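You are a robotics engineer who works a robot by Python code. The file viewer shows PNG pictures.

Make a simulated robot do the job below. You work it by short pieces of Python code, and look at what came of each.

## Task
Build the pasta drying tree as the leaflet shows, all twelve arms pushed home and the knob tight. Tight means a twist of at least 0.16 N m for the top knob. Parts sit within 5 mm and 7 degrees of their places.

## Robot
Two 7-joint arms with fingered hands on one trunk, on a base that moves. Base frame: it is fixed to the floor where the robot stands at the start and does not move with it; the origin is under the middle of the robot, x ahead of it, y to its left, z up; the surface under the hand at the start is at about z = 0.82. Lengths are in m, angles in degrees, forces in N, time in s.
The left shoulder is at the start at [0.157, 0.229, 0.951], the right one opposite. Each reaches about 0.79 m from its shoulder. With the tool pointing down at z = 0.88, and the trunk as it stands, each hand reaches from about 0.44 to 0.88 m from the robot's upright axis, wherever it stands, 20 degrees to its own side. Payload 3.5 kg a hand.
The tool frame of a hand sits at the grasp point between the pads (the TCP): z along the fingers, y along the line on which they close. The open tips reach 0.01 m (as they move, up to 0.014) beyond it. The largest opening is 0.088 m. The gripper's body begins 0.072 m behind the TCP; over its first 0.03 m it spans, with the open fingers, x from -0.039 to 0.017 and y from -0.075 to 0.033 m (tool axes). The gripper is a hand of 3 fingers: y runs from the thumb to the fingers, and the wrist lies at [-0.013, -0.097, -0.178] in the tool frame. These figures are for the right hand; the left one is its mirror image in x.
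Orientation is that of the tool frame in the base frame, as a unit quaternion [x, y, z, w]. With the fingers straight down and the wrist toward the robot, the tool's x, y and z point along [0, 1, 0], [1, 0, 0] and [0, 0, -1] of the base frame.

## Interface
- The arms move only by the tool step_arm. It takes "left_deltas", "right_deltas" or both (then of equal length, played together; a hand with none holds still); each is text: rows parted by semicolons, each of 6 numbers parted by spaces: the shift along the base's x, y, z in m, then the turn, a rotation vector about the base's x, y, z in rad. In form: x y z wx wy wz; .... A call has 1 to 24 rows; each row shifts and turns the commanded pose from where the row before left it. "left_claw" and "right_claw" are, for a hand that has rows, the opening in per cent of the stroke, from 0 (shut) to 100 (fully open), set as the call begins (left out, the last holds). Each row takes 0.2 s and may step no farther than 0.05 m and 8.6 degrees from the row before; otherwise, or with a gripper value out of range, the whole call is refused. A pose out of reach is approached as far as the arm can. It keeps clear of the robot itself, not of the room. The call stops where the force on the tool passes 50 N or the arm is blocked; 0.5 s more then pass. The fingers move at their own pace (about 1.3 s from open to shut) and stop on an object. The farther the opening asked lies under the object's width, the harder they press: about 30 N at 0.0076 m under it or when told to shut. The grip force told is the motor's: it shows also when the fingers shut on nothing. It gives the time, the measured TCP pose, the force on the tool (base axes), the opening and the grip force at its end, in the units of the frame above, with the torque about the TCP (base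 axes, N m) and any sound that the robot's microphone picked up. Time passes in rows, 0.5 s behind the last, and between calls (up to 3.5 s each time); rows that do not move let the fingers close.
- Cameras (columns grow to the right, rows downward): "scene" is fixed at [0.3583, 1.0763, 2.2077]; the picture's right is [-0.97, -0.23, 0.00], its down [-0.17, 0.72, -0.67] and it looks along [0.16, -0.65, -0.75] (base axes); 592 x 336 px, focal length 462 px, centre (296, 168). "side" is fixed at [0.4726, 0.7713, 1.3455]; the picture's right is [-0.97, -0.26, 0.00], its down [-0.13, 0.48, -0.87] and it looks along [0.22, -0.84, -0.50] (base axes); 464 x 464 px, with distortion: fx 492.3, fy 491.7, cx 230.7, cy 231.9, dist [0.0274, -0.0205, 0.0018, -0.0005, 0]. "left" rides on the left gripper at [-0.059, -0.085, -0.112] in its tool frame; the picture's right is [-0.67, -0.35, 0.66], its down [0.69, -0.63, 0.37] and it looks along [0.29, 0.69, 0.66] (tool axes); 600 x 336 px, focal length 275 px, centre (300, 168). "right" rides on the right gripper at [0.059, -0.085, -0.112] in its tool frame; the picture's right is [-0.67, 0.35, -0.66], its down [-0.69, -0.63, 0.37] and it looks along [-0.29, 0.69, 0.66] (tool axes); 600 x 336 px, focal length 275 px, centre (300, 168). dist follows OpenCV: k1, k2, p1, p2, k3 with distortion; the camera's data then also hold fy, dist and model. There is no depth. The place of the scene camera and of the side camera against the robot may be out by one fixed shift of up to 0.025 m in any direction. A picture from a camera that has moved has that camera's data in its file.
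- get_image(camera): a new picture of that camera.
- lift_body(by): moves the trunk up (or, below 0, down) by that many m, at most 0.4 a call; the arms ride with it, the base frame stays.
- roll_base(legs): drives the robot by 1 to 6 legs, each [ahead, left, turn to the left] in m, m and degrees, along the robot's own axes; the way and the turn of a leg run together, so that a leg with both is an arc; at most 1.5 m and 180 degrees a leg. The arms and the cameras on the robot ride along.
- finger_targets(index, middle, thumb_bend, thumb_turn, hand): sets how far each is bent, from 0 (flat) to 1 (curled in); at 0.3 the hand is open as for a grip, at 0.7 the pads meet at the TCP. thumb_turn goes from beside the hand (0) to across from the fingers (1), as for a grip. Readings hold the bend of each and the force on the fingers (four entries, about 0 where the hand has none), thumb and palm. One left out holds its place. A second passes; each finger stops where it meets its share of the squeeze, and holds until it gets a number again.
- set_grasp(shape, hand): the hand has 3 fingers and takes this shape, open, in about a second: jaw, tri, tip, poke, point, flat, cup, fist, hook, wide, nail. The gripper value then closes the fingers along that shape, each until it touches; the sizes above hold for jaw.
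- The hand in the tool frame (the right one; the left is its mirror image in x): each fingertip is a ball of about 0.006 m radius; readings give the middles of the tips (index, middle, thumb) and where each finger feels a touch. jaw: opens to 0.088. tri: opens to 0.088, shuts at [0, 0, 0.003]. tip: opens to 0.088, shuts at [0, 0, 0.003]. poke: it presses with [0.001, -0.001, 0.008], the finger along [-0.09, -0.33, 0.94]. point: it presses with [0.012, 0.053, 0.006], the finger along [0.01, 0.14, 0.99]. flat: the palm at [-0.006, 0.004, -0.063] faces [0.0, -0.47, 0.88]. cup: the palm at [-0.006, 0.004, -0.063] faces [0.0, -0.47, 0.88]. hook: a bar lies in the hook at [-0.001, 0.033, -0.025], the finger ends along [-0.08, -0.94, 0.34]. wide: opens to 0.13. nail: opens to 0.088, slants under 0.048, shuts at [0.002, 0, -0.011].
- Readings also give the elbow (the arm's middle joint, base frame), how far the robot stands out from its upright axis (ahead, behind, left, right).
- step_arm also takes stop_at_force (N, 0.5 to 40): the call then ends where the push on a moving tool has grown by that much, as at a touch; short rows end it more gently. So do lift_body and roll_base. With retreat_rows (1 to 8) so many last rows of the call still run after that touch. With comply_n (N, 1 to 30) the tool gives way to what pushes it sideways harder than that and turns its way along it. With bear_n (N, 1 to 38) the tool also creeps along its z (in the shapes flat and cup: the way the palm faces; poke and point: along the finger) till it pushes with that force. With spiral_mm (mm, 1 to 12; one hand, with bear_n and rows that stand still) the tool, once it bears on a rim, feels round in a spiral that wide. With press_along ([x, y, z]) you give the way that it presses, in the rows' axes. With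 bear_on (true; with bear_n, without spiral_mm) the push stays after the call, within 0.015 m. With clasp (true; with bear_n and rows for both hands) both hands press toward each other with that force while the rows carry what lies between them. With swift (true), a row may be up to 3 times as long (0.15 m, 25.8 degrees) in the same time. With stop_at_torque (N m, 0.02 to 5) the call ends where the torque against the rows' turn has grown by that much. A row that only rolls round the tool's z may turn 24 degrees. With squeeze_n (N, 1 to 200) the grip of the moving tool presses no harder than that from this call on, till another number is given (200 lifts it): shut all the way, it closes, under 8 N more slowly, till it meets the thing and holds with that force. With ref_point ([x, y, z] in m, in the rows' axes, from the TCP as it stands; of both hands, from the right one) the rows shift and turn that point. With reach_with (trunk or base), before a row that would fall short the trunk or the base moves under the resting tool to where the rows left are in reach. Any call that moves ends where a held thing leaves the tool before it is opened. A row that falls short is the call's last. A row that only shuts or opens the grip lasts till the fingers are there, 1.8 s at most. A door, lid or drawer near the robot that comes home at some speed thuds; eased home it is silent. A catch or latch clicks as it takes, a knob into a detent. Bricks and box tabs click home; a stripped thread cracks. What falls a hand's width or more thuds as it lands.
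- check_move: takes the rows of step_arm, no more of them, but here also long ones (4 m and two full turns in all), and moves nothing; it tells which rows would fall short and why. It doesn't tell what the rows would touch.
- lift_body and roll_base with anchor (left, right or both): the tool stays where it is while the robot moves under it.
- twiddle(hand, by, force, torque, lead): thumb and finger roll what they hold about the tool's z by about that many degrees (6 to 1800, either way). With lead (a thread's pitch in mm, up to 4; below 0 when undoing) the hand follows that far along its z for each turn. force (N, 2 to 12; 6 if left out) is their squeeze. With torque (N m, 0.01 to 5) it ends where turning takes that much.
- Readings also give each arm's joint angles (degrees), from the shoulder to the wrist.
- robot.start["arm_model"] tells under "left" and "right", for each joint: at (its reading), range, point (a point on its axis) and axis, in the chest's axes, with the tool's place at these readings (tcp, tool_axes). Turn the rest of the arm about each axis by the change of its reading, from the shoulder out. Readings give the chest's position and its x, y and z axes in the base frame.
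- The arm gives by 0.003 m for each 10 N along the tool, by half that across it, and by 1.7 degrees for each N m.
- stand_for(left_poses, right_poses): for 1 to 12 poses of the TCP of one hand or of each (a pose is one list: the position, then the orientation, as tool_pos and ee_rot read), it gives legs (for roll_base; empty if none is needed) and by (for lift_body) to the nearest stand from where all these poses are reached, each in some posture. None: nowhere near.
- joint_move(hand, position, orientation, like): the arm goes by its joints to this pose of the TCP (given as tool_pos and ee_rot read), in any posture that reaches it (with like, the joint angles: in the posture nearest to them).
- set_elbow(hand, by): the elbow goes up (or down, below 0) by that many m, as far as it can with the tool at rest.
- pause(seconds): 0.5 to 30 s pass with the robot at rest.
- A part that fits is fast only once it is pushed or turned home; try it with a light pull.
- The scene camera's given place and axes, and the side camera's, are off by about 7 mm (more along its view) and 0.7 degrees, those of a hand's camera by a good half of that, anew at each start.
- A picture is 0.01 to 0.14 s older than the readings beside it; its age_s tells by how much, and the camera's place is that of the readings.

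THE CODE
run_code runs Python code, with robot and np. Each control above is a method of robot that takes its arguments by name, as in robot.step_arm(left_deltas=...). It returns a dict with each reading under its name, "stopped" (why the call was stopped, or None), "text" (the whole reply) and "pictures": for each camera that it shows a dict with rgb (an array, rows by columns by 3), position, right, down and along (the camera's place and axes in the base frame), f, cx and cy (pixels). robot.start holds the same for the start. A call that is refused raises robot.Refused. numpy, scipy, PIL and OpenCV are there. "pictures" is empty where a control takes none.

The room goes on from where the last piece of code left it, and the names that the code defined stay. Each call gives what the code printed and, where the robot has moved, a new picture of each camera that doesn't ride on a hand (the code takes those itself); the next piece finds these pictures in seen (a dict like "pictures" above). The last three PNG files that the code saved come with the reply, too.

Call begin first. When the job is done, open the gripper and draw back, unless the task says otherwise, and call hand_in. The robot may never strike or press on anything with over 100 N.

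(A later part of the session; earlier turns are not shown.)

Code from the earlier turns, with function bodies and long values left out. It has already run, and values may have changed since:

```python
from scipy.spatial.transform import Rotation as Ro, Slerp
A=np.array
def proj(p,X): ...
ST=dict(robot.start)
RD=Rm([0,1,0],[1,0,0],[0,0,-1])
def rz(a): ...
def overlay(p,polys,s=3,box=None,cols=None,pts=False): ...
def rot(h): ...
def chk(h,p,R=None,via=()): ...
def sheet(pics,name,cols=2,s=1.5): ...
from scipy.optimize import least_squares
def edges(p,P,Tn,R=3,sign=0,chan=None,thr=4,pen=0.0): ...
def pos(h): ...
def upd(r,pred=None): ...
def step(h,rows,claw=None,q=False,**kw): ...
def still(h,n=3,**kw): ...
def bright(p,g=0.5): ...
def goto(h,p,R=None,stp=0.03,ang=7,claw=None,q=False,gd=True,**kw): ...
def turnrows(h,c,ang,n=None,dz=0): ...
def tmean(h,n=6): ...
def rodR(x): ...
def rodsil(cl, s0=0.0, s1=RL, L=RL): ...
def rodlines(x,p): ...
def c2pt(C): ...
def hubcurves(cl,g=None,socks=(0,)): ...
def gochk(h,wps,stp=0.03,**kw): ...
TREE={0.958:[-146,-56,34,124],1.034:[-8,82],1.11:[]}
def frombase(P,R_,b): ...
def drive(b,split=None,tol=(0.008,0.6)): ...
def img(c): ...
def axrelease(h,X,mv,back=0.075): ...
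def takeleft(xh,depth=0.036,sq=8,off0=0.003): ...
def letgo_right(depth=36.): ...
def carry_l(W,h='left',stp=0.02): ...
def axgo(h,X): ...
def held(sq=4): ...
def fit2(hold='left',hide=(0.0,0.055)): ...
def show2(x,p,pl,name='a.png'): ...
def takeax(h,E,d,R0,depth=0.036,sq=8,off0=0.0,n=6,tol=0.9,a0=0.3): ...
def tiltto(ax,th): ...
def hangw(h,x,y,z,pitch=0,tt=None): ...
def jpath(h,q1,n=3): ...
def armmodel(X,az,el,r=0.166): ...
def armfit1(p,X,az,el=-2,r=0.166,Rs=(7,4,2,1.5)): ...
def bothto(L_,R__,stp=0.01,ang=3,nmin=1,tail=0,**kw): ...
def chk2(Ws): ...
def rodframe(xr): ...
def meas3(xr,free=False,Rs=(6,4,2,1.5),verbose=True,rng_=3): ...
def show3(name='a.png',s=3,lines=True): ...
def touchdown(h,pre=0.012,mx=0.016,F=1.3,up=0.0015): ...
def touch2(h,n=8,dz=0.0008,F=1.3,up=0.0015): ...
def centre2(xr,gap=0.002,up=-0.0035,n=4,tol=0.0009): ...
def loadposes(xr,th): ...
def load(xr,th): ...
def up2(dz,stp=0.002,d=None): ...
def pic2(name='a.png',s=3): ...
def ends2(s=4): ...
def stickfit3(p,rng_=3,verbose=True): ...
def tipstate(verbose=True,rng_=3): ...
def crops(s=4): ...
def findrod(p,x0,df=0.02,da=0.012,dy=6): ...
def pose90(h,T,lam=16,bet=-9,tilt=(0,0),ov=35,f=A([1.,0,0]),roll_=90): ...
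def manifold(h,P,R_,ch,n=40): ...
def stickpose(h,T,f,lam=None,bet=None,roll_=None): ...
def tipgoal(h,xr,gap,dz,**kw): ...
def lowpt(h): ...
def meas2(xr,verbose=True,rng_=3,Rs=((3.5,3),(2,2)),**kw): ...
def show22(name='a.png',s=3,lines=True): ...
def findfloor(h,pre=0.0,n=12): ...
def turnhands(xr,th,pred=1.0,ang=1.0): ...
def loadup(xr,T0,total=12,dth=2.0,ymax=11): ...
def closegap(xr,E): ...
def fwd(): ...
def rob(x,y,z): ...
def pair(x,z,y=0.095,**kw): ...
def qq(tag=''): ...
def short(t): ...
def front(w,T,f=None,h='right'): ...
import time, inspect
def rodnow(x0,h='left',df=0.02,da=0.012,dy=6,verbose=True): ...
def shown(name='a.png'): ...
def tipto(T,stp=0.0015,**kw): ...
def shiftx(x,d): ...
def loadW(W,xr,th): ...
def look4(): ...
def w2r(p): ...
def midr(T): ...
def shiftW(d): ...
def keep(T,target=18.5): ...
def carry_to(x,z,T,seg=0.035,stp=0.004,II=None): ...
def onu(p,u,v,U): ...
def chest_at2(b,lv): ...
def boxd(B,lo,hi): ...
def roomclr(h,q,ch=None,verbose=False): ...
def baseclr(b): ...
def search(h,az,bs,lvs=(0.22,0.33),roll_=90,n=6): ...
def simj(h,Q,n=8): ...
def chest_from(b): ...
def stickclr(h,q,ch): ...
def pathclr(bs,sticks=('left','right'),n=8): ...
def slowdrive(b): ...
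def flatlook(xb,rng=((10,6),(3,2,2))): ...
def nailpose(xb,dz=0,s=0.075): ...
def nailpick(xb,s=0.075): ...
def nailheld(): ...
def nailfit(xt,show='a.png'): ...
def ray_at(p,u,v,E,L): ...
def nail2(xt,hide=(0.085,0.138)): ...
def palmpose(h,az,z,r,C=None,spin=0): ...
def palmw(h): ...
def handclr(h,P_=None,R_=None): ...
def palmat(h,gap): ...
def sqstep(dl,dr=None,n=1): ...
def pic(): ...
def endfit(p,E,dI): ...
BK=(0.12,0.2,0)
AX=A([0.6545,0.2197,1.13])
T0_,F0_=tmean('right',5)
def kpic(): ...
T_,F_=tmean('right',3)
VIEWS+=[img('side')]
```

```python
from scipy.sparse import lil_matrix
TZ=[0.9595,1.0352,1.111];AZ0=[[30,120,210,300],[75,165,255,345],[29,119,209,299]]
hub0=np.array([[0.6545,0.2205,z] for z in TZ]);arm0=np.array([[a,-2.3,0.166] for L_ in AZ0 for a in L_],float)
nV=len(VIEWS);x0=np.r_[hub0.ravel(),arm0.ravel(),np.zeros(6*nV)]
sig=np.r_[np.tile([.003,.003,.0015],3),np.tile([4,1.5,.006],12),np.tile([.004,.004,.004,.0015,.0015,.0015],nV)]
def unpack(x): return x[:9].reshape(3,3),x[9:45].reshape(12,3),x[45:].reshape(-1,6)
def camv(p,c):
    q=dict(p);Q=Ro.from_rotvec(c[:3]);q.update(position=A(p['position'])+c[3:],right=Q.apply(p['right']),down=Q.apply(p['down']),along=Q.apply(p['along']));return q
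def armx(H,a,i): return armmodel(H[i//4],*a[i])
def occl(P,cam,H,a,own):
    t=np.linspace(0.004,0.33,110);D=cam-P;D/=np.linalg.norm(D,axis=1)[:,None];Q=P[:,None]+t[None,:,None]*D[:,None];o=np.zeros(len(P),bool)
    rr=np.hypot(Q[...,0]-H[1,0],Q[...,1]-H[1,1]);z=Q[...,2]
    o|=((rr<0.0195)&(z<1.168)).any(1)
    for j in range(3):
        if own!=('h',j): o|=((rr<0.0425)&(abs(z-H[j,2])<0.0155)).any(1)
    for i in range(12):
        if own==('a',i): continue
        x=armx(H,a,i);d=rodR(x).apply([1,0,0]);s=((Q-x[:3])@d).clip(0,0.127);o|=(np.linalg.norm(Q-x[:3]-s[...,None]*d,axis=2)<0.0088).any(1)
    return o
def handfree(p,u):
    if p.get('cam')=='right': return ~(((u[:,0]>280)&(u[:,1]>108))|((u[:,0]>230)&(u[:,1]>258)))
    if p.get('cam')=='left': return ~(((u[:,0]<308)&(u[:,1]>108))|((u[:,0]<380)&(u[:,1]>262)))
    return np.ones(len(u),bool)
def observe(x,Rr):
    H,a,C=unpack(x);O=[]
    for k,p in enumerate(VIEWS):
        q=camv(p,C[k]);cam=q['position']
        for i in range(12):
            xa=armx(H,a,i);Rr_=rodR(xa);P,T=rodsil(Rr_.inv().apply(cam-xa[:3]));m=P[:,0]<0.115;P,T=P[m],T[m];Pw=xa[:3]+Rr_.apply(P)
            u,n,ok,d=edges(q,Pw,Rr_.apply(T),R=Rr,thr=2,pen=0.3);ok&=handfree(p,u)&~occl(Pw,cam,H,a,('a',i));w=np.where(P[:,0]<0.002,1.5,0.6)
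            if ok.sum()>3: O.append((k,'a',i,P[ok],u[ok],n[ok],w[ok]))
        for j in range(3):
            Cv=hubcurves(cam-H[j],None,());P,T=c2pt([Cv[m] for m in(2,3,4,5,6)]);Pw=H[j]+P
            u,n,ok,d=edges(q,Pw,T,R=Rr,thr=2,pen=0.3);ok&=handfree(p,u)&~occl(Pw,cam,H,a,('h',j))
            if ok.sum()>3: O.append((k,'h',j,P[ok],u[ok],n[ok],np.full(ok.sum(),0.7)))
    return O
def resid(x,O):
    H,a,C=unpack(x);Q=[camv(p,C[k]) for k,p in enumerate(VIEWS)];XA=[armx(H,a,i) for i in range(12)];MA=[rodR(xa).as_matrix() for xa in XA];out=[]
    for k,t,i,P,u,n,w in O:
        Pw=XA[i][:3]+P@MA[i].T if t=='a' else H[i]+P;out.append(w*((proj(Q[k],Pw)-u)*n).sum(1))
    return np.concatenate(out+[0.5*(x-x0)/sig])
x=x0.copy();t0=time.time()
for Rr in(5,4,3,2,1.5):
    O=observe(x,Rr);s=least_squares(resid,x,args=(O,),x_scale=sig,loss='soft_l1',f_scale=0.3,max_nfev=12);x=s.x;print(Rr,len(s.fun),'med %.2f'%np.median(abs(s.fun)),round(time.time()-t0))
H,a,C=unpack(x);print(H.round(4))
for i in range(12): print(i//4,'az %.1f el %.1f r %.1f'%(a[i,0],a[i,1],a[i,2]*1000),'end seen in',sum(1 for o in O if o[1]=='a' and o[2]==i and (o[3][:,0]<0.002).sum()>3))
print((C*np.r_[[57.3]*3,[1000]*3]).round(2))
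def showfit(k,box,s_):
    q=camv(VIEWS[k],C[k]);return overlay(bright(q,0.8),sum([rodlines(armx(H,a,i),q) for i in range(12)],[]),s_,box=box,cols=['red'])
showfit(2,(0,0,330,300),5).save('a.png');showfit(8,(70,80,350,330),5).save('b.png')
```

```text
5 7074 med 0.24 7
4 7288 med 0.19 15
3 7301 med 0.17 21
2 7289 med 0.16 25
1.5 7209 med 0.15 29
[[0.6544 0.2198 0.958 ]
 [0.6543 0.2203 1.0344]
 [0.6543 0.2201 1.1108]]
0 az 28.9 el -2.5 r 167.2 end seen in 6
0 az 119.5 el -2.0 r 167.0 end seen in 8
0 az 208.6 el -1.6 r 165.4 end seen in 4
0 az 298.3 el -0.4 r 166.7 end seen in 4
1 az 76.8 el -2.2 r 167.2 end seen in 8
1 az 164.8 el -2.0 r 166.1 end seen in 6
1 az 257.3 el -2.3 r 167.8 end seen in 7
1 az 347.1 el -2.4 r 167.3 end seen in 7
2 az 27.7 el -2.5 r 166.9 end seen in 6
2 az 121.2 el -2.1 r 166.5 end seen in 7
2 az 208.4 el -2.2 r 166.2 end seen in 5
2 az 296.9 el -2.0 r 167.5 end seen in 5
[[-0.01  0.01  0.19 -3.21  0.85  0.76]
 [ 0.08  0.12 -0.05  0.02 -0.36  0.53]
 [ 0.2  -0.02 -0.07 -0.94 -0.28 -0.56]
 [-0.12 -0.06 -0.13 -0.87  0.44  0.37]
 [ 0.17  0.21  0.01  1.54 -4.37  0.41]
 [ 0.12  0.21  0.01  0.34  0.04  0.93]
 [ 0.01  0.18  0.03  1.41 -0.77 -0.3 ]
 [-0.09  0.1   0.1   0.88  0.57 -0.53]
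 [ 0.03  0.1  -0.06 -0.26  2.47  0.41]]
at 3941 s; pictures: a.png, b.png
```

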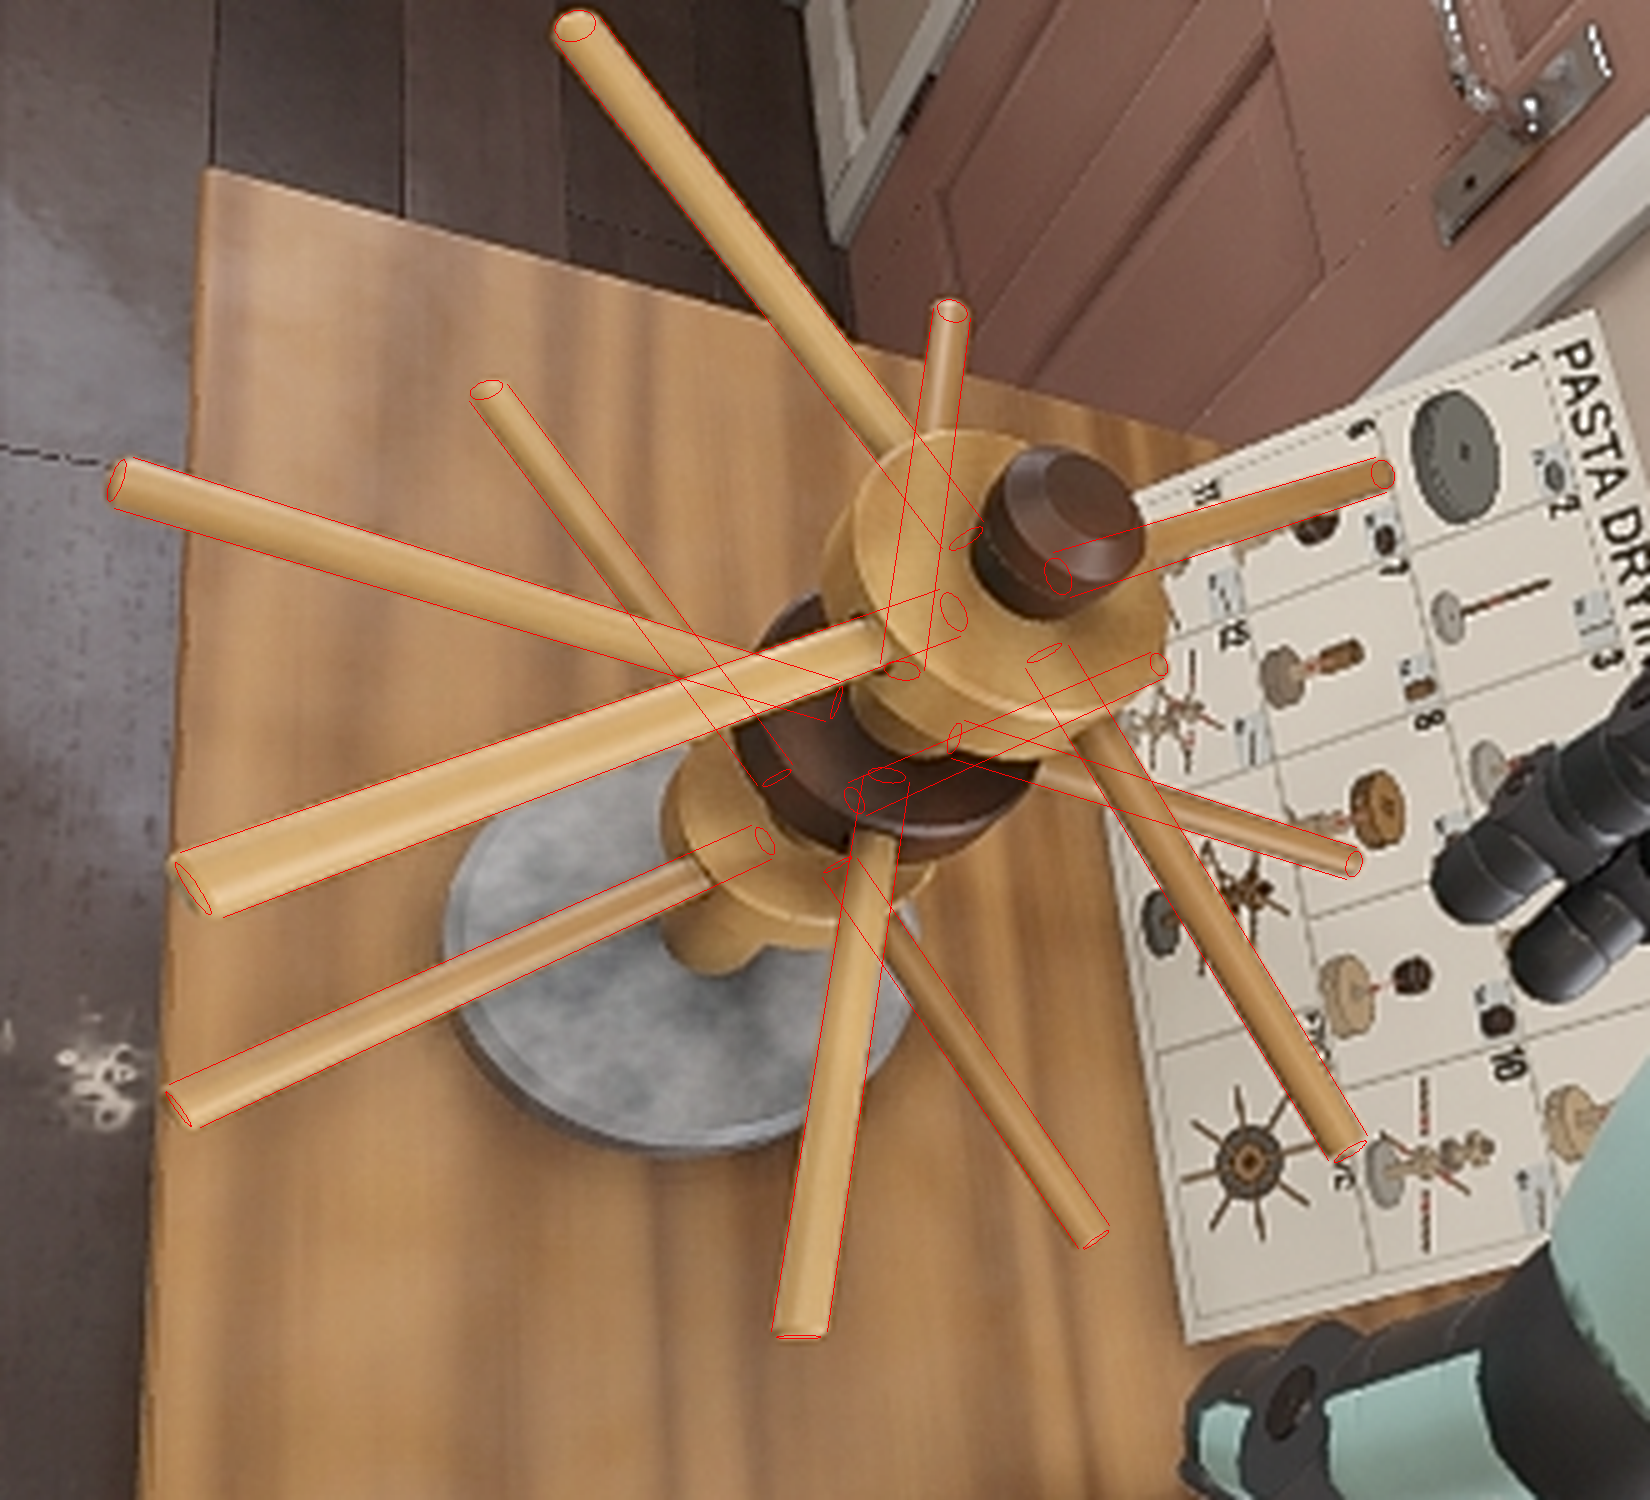

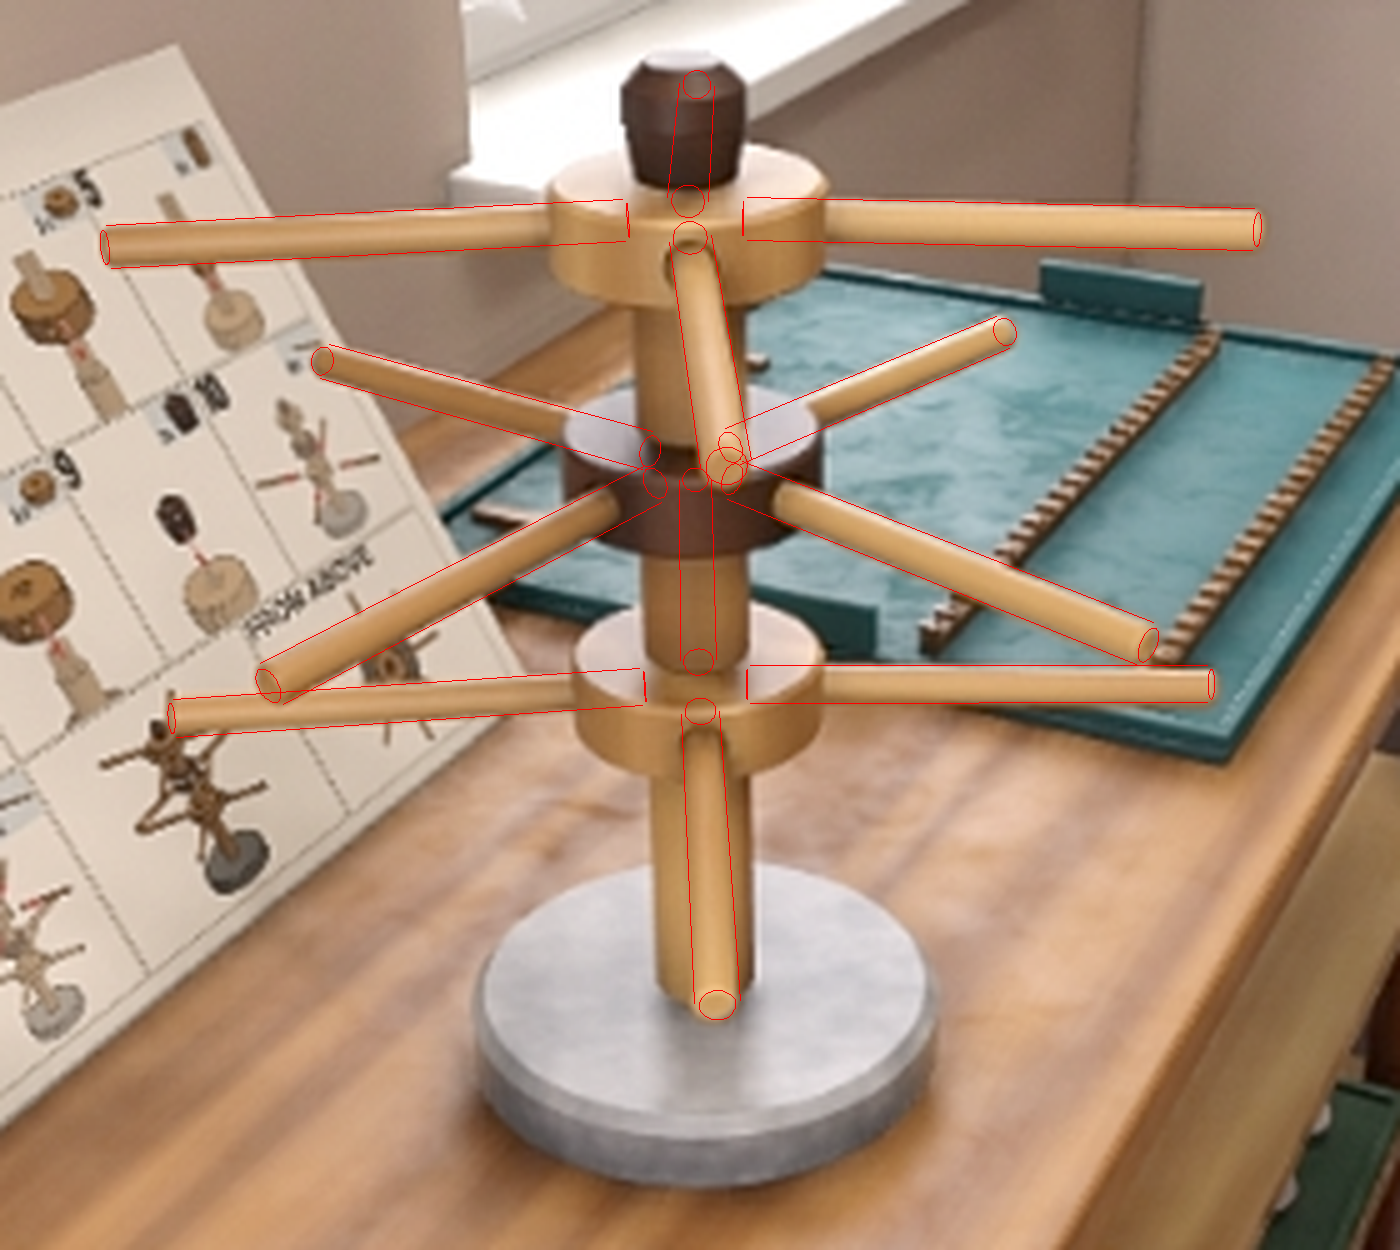

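```python
drive((-0.22,-0.12,0),tol=(0.02,1))
Rv=rz(30)*RD*Ro.from_euler('x',-42,degrees=True);print(Rv.apply([0,0,1]).round(2))
for P_ in((0.40,-0.02,1.03),(0.44,-0.10,1.0)):
    t_=short(chk('right',A(P_),Rv));print(P_,t_)
    if t_=='ok':
        goto('right',A(P_),Rv,stp=0.025,q=True,stop_at_force=4);upd(robot.pause(seconds=0.8));VIEWS.append(img('right'));print(roomclr('right',ST['right_joint angles']))
sheet([bright(p,0.8) for p in VIEWS[9:]],'a.png',cols=1,s=2)
```

```text
base [-0.221 -0.116 -0.1  ]  []
[ 0.58  0.33 -0.74]
(0.4, -0.02, 1.03) ok
{'tree': 0.196, 'table': 0.241, 'wall': 0.678, 'shelf': 0.553, 'bracket': 0.767, 'leaf': 0.53, 'door': 0.917, 'frame': 0.889}
(0.44, -0.1, 1.0) ok
{'tree': 0.24, 'table': 0.196, 'wall': 0.636, 'shelf': 0.532, 'bracket': 0.797, 'leaf': 0.495, 'door': 0.947, 'frame': 0.911}
at 3966 s; pictures: scene, side, a.png
```

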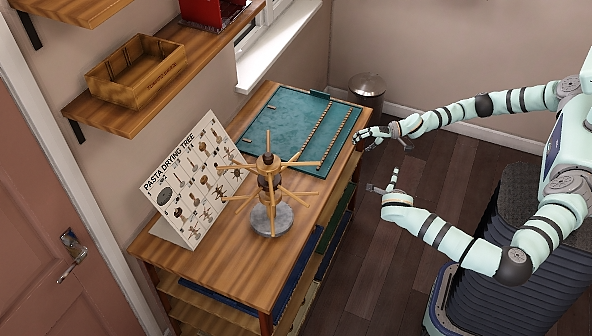

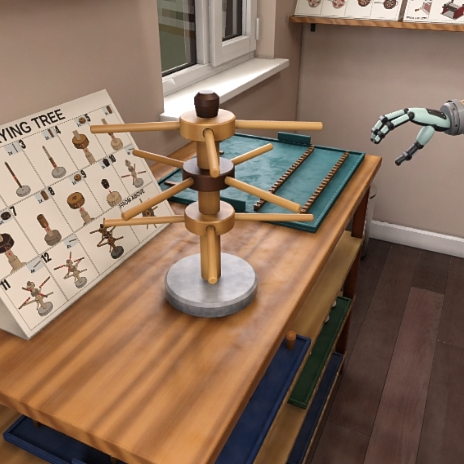

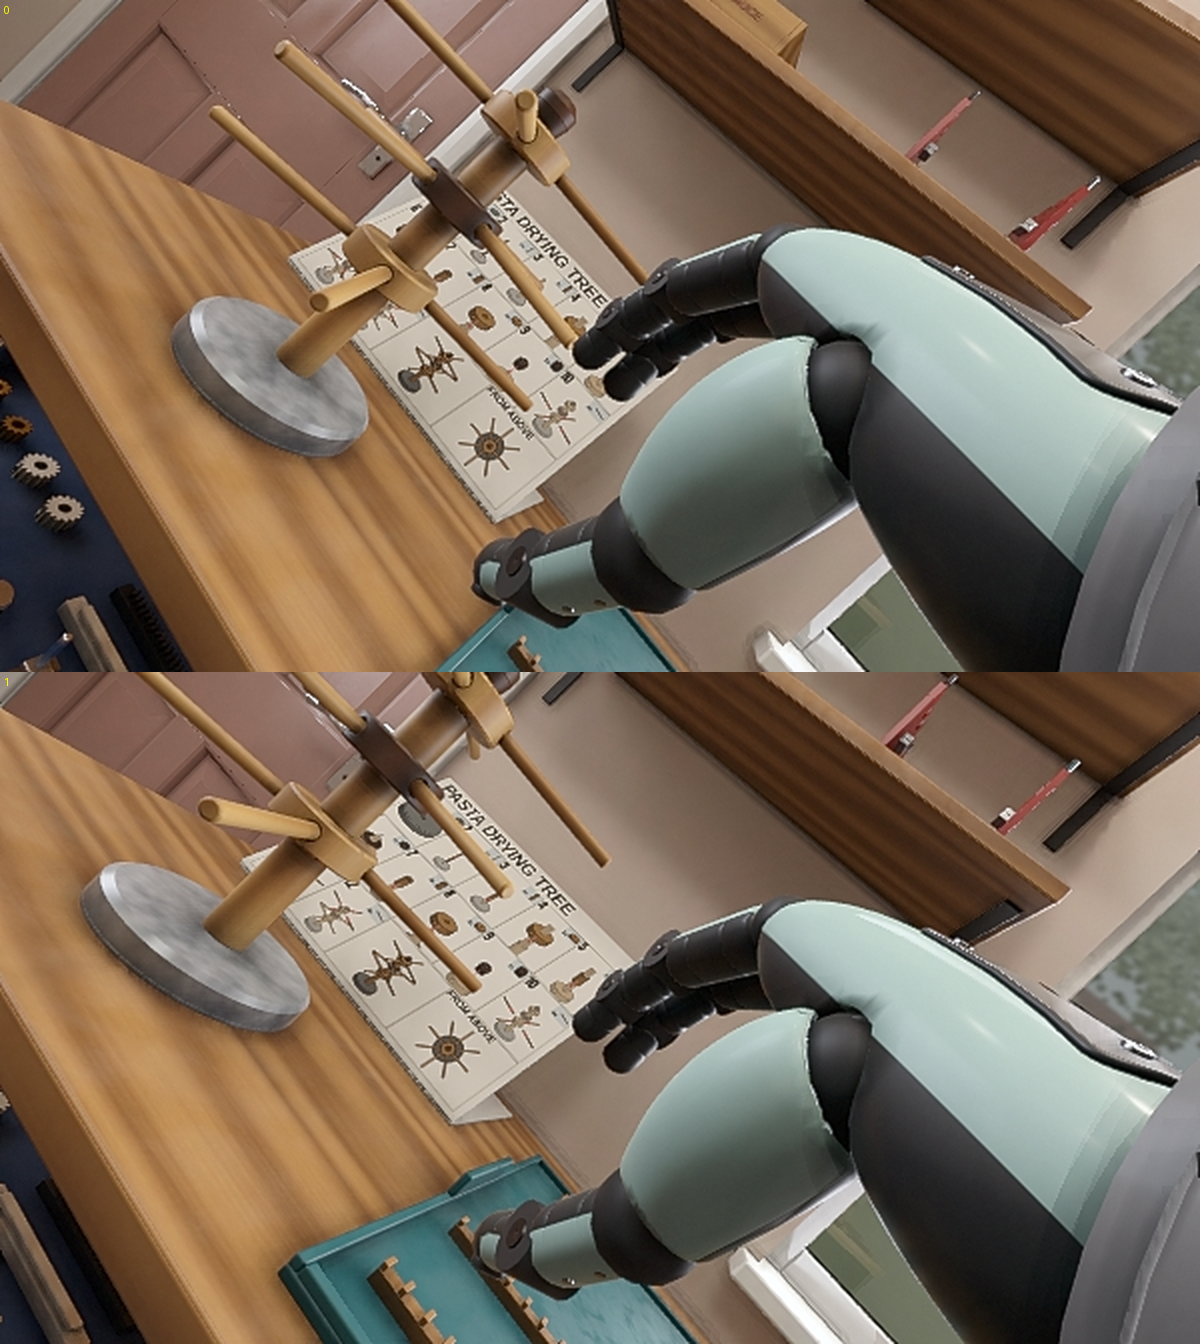

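```python
nn=len(VIEWS)-nV;nV=len(VIEWS);x0=np.r_[x0,np.zeros(6*nn)];x=np.r_[x,np.zeros(6*nn)];sig=np.r_[sig,np.tile([.004,.004,.004,.0015,.0015,.0015],nn)]
for Rr in(4,3,2,1.5):
    O=observe(x,Rr);s=least_squares(resid,x,args=(O,),x_scale=sig,loss='soft_l1',f_scale=0.3,max_nfev=12);x=s.x
print('med %.2f'%np.median(abs(s.fun)));H,a,C=unpack(x);print(H.round(4))
for i in range(12): print(i//4,'az %.1f el %.1f r %.1f'%(a[i,0],a[i,1],a[i,2]*1000),'end seen in',sum(1 for o in O if o[1]=='a' and o[2]==i and (o[3][:,0]<0.002).sum()>3))
showfit(10,(20,0,330,200),6).save('a.png')
```

```text
med 0.14
[[0.6548 0.2198 0.9586]
 [0.6546 0.2202 1.0346]
 [0.6545 0.2201 1.1111]]
0 az 29.0 el -2.5 r 166.9 end seen in 6
0 az 119.5 el -2.0 r 166.9 end seen in 9
0 az 208.6 el -2.0 r 165.3 end seen in 6
0 az 298.7 el -2.3 r 166.6 end seen in 6
1 az 76.8 el -2.2 r 167.2 end seen in 8
1 az 164.8 el -2.0 r 166.0 end seen in 7
1 az 257.3 el -2.1 r 167.6 end seen in 8
1 az 347.1 el -2.3 r 167.0 end seen in 7
2 az 27.7 el -2.4 r 166.8 end seen in 7
2 az 121.2 el -2.2 r 166.4 end seen in 7
2 az 208.5 el -2.2 r 166.1 end seen in 6
2 az 297.1 el -2.4 r 166.6 end seen in 6
at 3966 s; pictures: a.png
```

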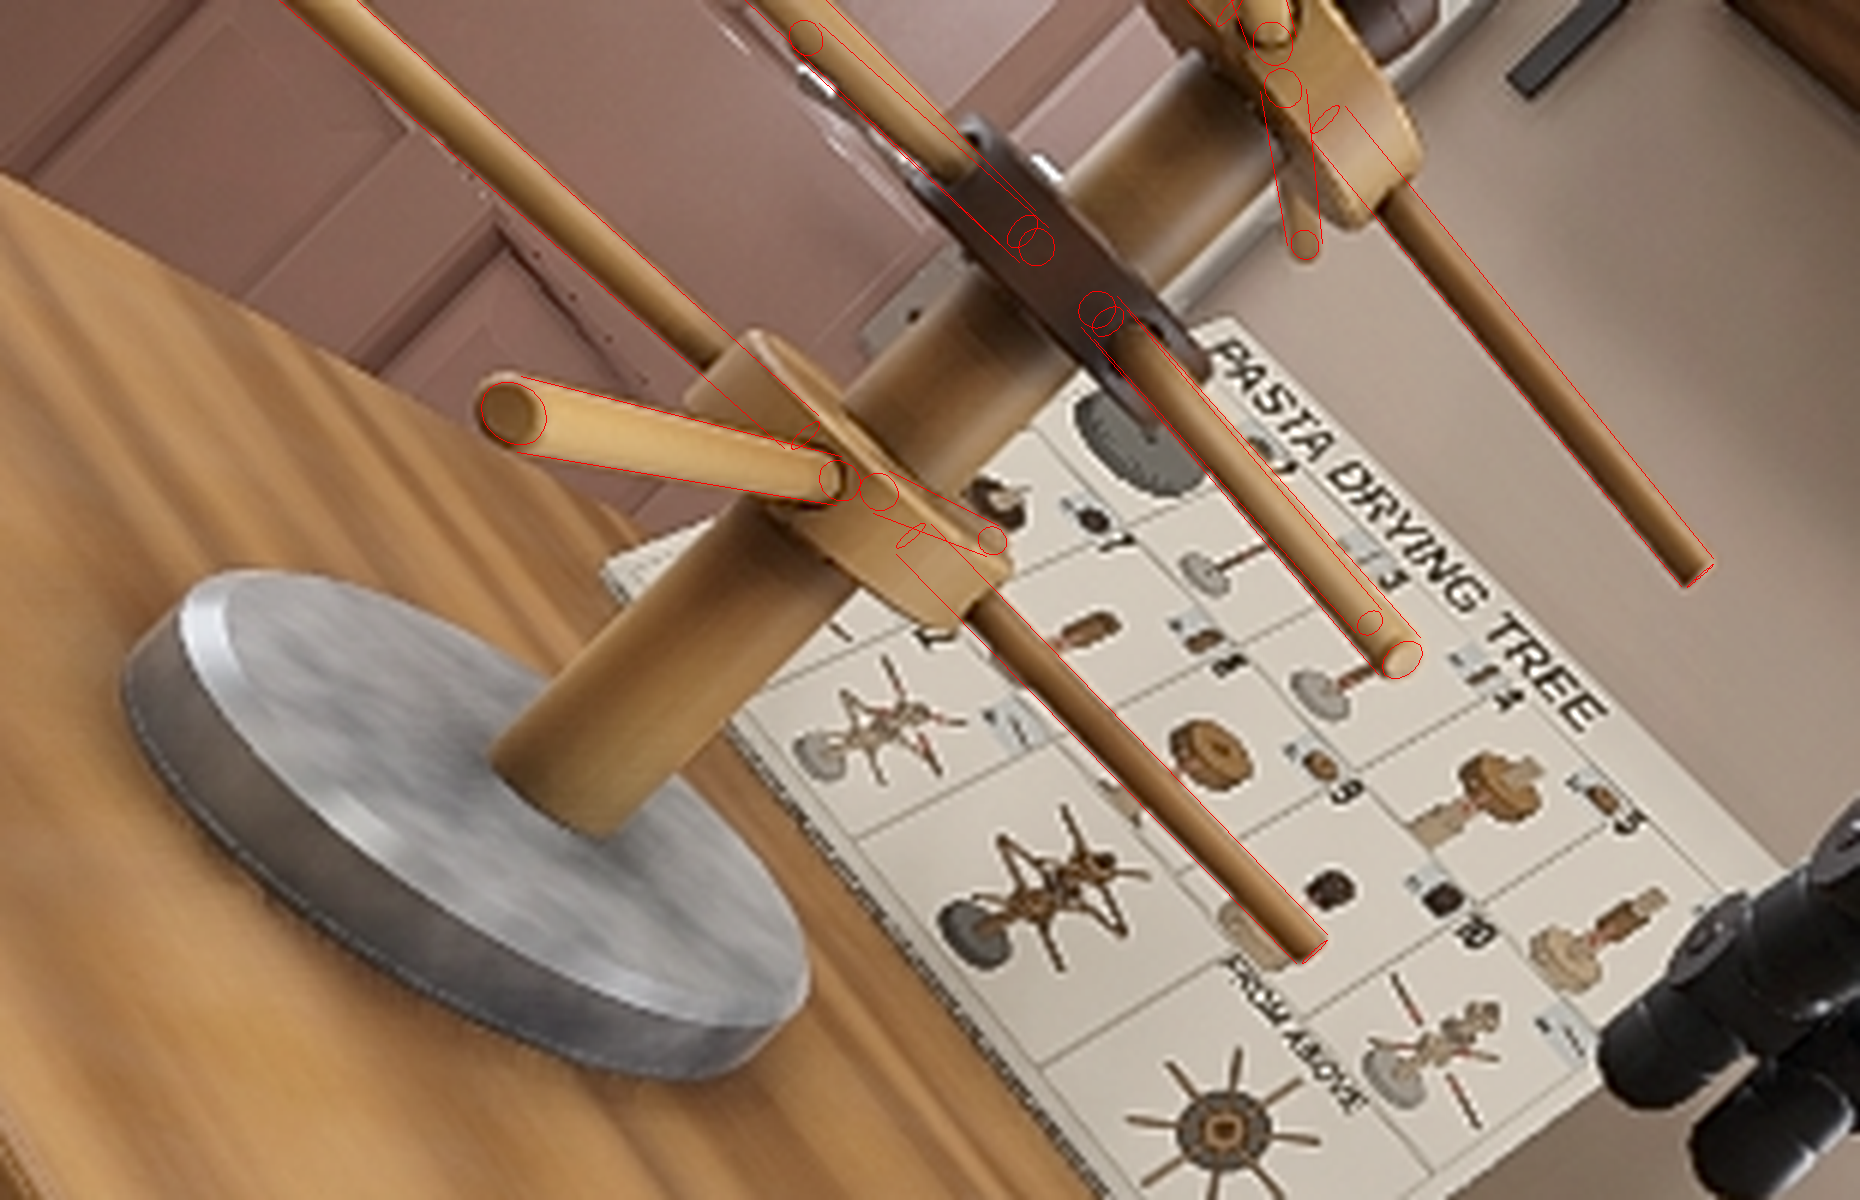

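```python
XB=x.copy();HB,aB=H.copy(),a.copy()
for z_,L_ in zip(list(TREE),a[:,0].reshape(3,4)): TREE[z_]=[float(v) for v in L_]
drive((-0.32,-0.12,0),tol=(0.02,1))
WK=frombase(np.r_[AX[:2],1.225],rz(45)*RD,BK);print(short(chk('right',*WK)));gochk('right',[WK]);qq()
pathclr([(-0.32,0.21,0),BK],sticks=())
drive((-0.32,0.21,0),tol=(0.02,0.8));drive((0.0,0.205,0),tol=(0.015,0.8));drive(BK,tol=(0.01,0.8))
def track(p,H0,a0,Rs=(4,2.5,1.5)):
    """one view: hub centres (x,y) and arm headings free"""
    H_,a_=H0.copy(),a0.copy();seen_=np.zeros(12,int)
    for Rr in Rs:
        cam=p['position'];O=[]
        for i in range(12):
            xa=armx(H_,a_,i);Rr_=rodR(xa);P,T=rodsil(Rr_.inv().apply(cam-xa[:3]));m=P[:,0]<0.115;P,T=P[m],T[m];Pw=xa[:3]+Rr_.apply(P)
            u,n,ok,d=edges(p,Pw,Rr_.apply(T),R=Rr,thr=2,pen=0.3);ok&=handfree(p,u)&~occl(Pw,cam,H_,a_,('a',i));seen_[i]=ok.sum()
            if ok.sum()>3: O.append(('a',i,P[ok],u[ok],n[ok]))
        for j in range(3):
            Cv=hubcurves(cam-H_[j],None,());P,T=c2pt([Cv[m] for m in(2,3,4)]);Pw=H_[j]+P;u,n,ok,d=edges(p,Pw,T,R=Rr,thr=2,pen=0.3);ok&=handfree(p,u)&~occl(Pw,cam,H_,a_,('h',j))
            if ok.sum()>3: O.append(('h',j,P[ok],u[ok],n[ok]))
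        def un(y):
            Hh=H0+np.r_[y[:3]]+np.outer([0.45,0.72,1],np.r_[y[3:5],0]);aa=a0.copy();aa[:,0]+=y[5:];return Hh,aa
        def f(y):
            Hh,aa=un(y);o=[]
            for t,i,P,u,n in O:
                if t=='a': xa=armx(Hh,aa,i);Pw=xa[:3]+rodR(xa).apply(P)
                else: Pw=Hh[i]+P
                o.append(((proj(p,Pw)-u)*n).sum(1))
            return np.concatenate(o+[0.5*y[:5]/0.003,0.5*y[5:]/5])
        y=least_squares(f,np.zeros(17) if Rr==Rs[0] else y,x_scale=np.r_[[1e-3]*5,[1]*12],loss='soft_l1',f_scale=0.3,max_nfev=15).x;H_,a_=un(y)
    return H_,a_,seen_
pl=img('left');H1,a1,sn=track(pl,HB,aB);print(H1.round(4),(a1[:,0]-aB[:,0]).round(1),sn)
overlay(bright(pl,0.8),sum([rodlines(armx(H1,a1,i),pl) for i in range(12)],[]),5,box=(260,50,560,320),cols=['red']).save('a.png')
```

```text
base [-0.324 -0.122 -0.6  ]  []
ok
 [ 50  85 -44  89 -62  82 -96] [102  41 -71  83 112 -75  43] elbows [0.15 0.52 1.26] trunk [-0.321, 0.133]
(-0.32, 0.21, 0) {}
(0.12, 0.2, 0) {'r_tree': 0.071, 'base': 0.11}
base [-0.323  0.211  0.6  ]  []
base [0.001 0.204 0.2  ]  []
base [0.119 0.197 0.   ]  []
[[0.6538 0.2189 0.9591]
 [0.6534 0.2196 1.0351]
 [0.6532 0.2197 1.1115]] [ 0.  -0.1 -0.2 -2.4  0.  -0.  -0.2 -0.  -0.9  0.1 -0.4  0.1] [74 49 70 20 79 51 15 83 83 83 37 36]
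at 3978 s; pictures: scene, side, a.png
```

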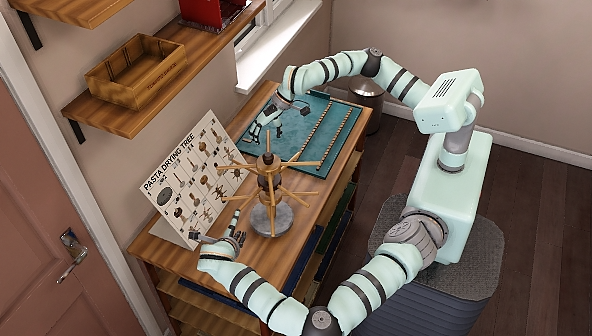

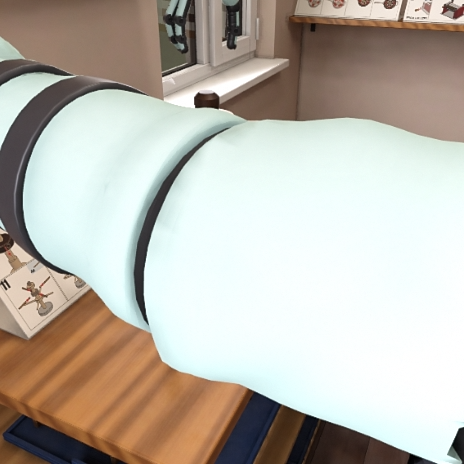

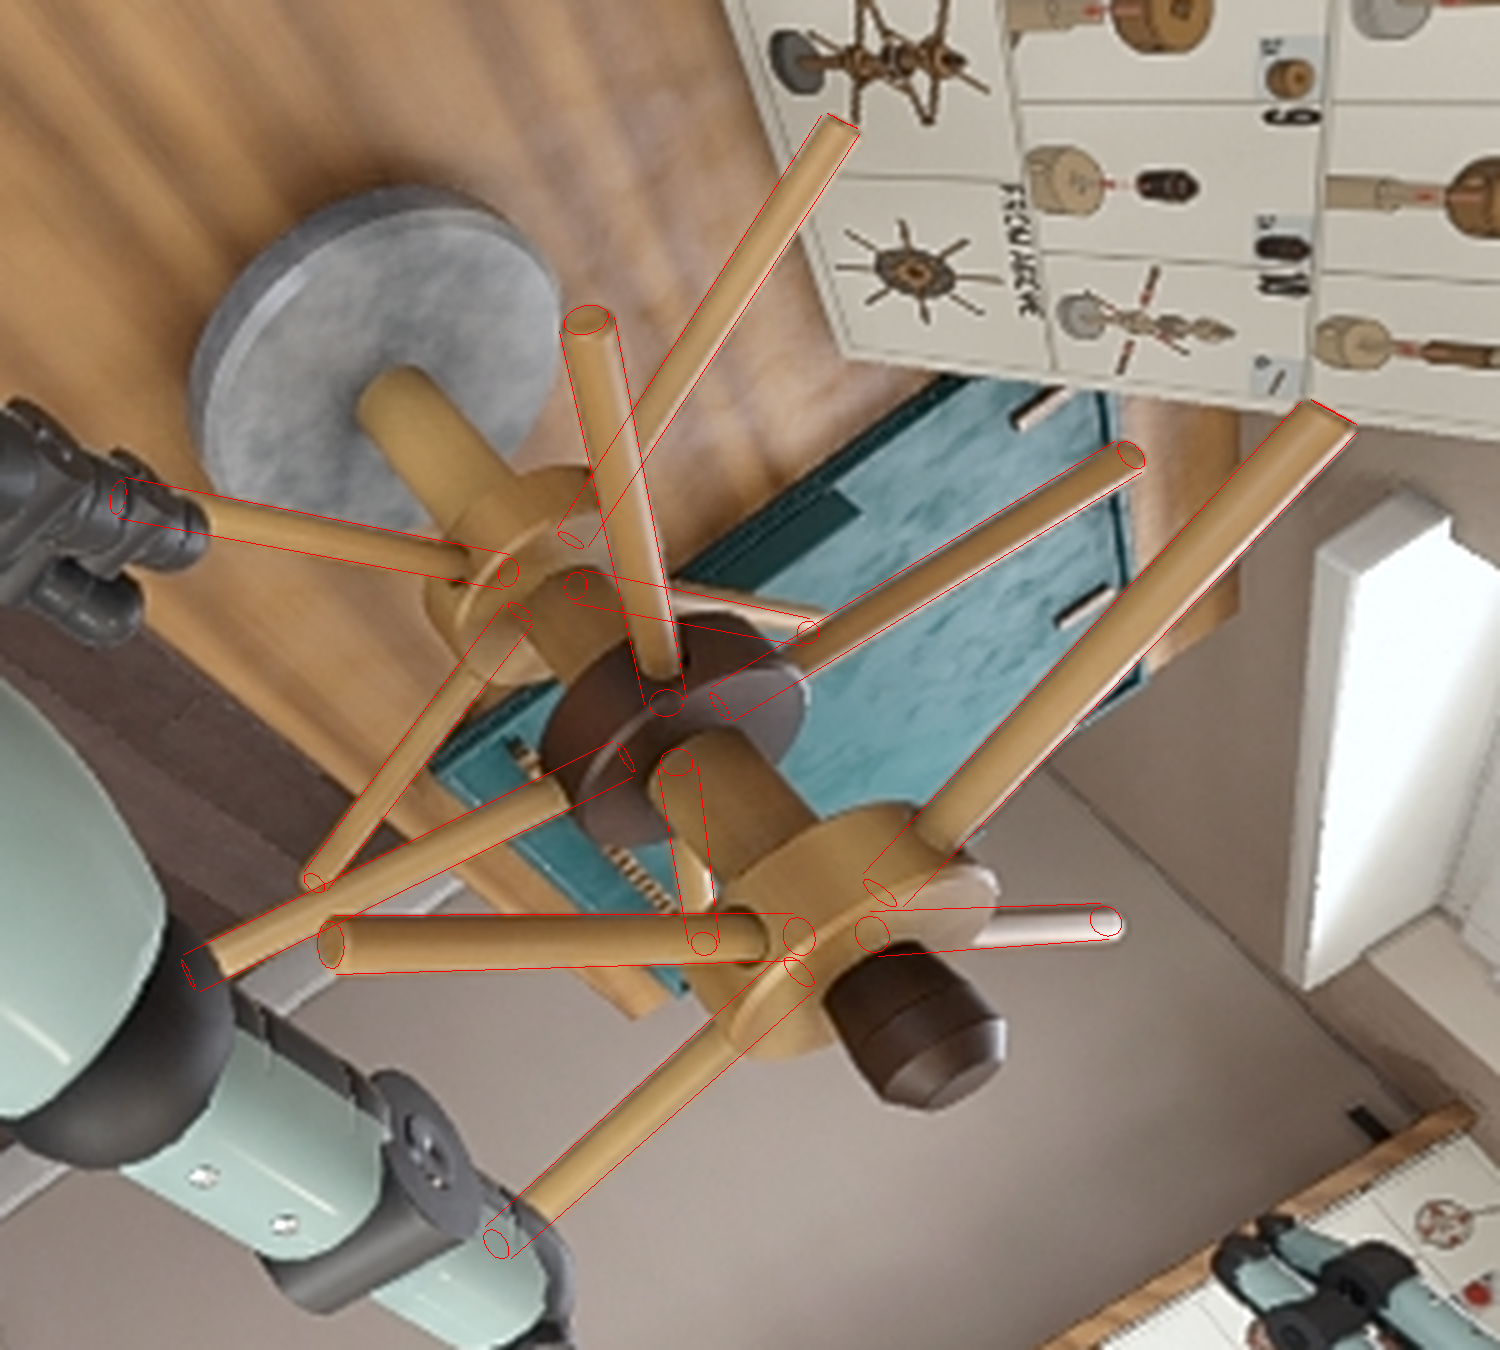

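```python
from PIL import Image
r=robot.get_image(camera='left')
print(r['text'][:1500])
Image.fromarray(r['pictures']['left']['rgb']).resize((1200,672),Image.LANCZOS).save('/tmp/l.png')
r=robot.get_image(camera='side')
Image.fromarray(r['pictures']['side']['rgb']).resize((928,928),Image.LANCZOS).save('/tmp/s.png')
r=robot.get_image(camera='scene')
Image.fromarray(r['pictures']['scene']['rgb']).resize((1184,672),Image.LANCZOS).save('/tmp/sc.png')
```

```text
taken
at 3978 s; pictures: l.png, s.png, sc.png
```

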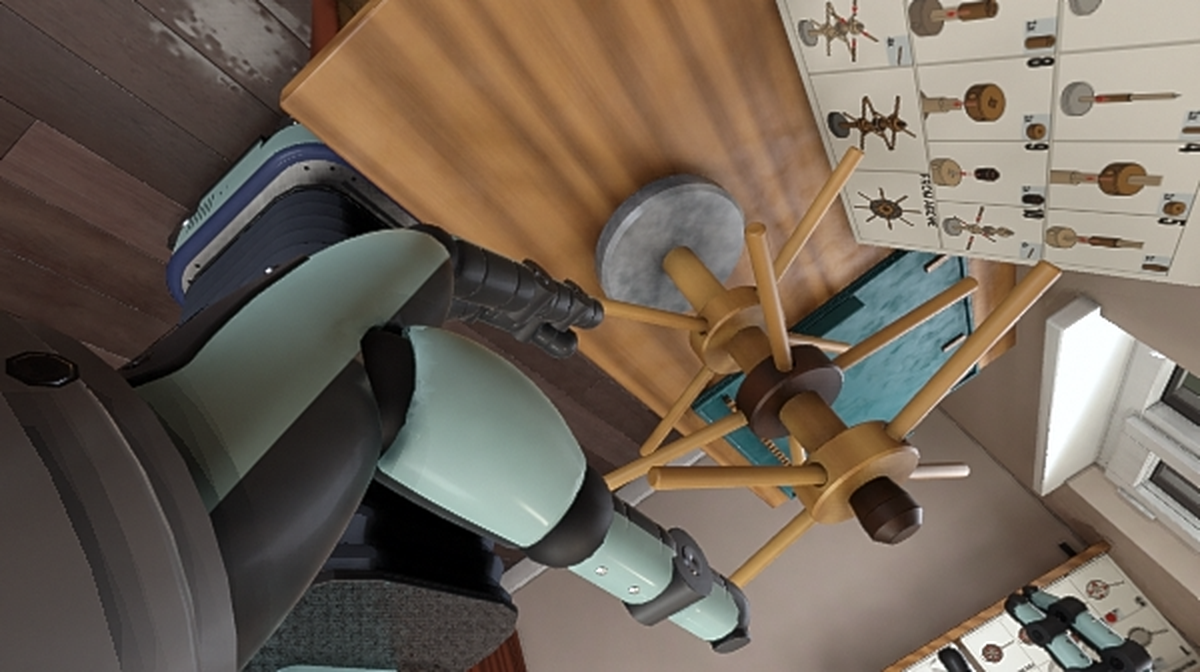

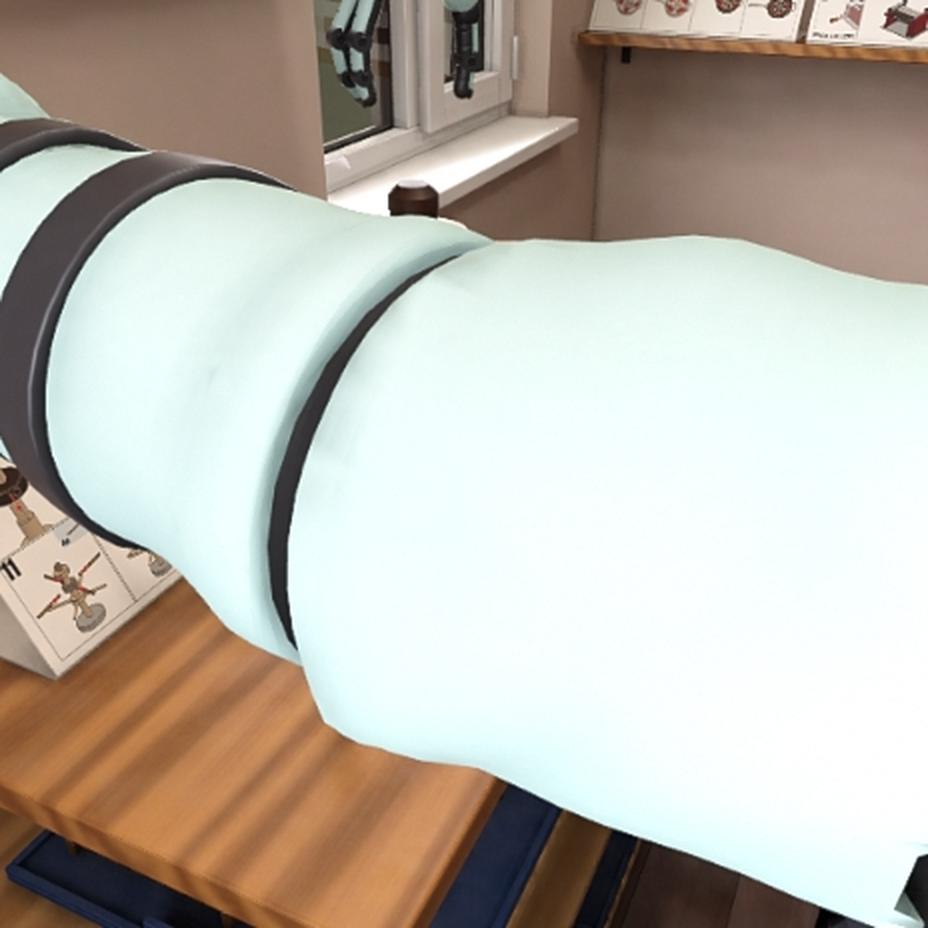

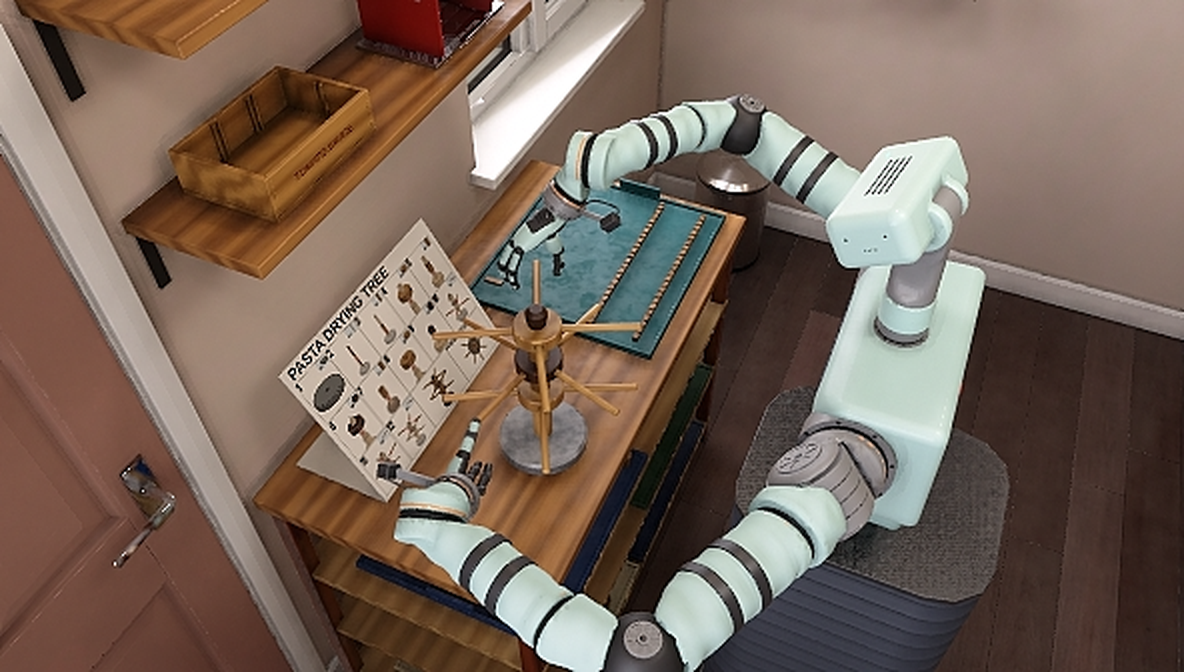

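```python
print(pose('right') if 'pose' in globals() else None)
```

```text
None
at 3978 s; pictures: none, as the robot has not moved
```

```python
print(pos('right'),rot('right').as_quat())
AX=np.array([0.6545,0.2197,1.13]);R1=rz(40)*RD
goto('right',np.r_[AX[:2],1.19]+R1.apply([0.0005,0.001,0]),R1,stp=0.01)
r=goto('right',np.r_[AX[:2],1.1438]+R1.apply([0.0005,0.001,0]),R1,stp=0.006,stop_at_force=2.5)
print(r['stopped'])
T0_=tmean('right',5);print(T0_)
p=img('left');Image.fromarray(p['rgb']).resize((1200,672),Image.LANCZOS).save('/tmp/l.png')
H1,a1,sn=track(p,HB,aB);print((H1-HB).round(4),(a1-aB)[:,0].round(1),sn)
```

```text
[0.6538 0.212  1.2223] [ 0.3847  0.923   0.002  -0.0002]
right t=3980 pos [0.6548 0.2205 1.1904] ypr [40.3  0.1 -0.1] F [ 0.5 -0.9 -0.1] T [ 0.01 -0.04 -0.02] open 0.0569 grip 0.0 q [101, 39, -73, 84, 106, -72, 50] | stops so far: 1
   elbow [ 0.448 -0.104  1.341] clear 0.417
right t=3982 pos [0.655  0.2209 1.1432] ypr [39.8  0.2  0. ] F [-0.7 -0.   0.3] T [-0.01  0.02  0.  ] open 0.0569 grip 0.1 q [96, 39, -75, 87, 98, -68, 52] | stops so far: 1
   elbow [ 0.451 -0.107  1.317] clear 0.397
None
(array([-0.0082,  0.0005,  0.008 ]), array([-0.2773, -0.2559,  0.32  ]))
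[[ 0.0009 -0.0016 -0.0003]
 [ 0.0009 -0.0012 -0.0003]
 [ 0.001  -0.0007 -0.0003]] [ 0.1 -0.3 -0.1 -2.2  0.1  0.2 -0.   0.2 -0.9  0.2  0.1 -2.1] [73 49 70 19 81 48 14 82 83 83 39 48]
at 3985 s; pictures: scene, side, l.png
```

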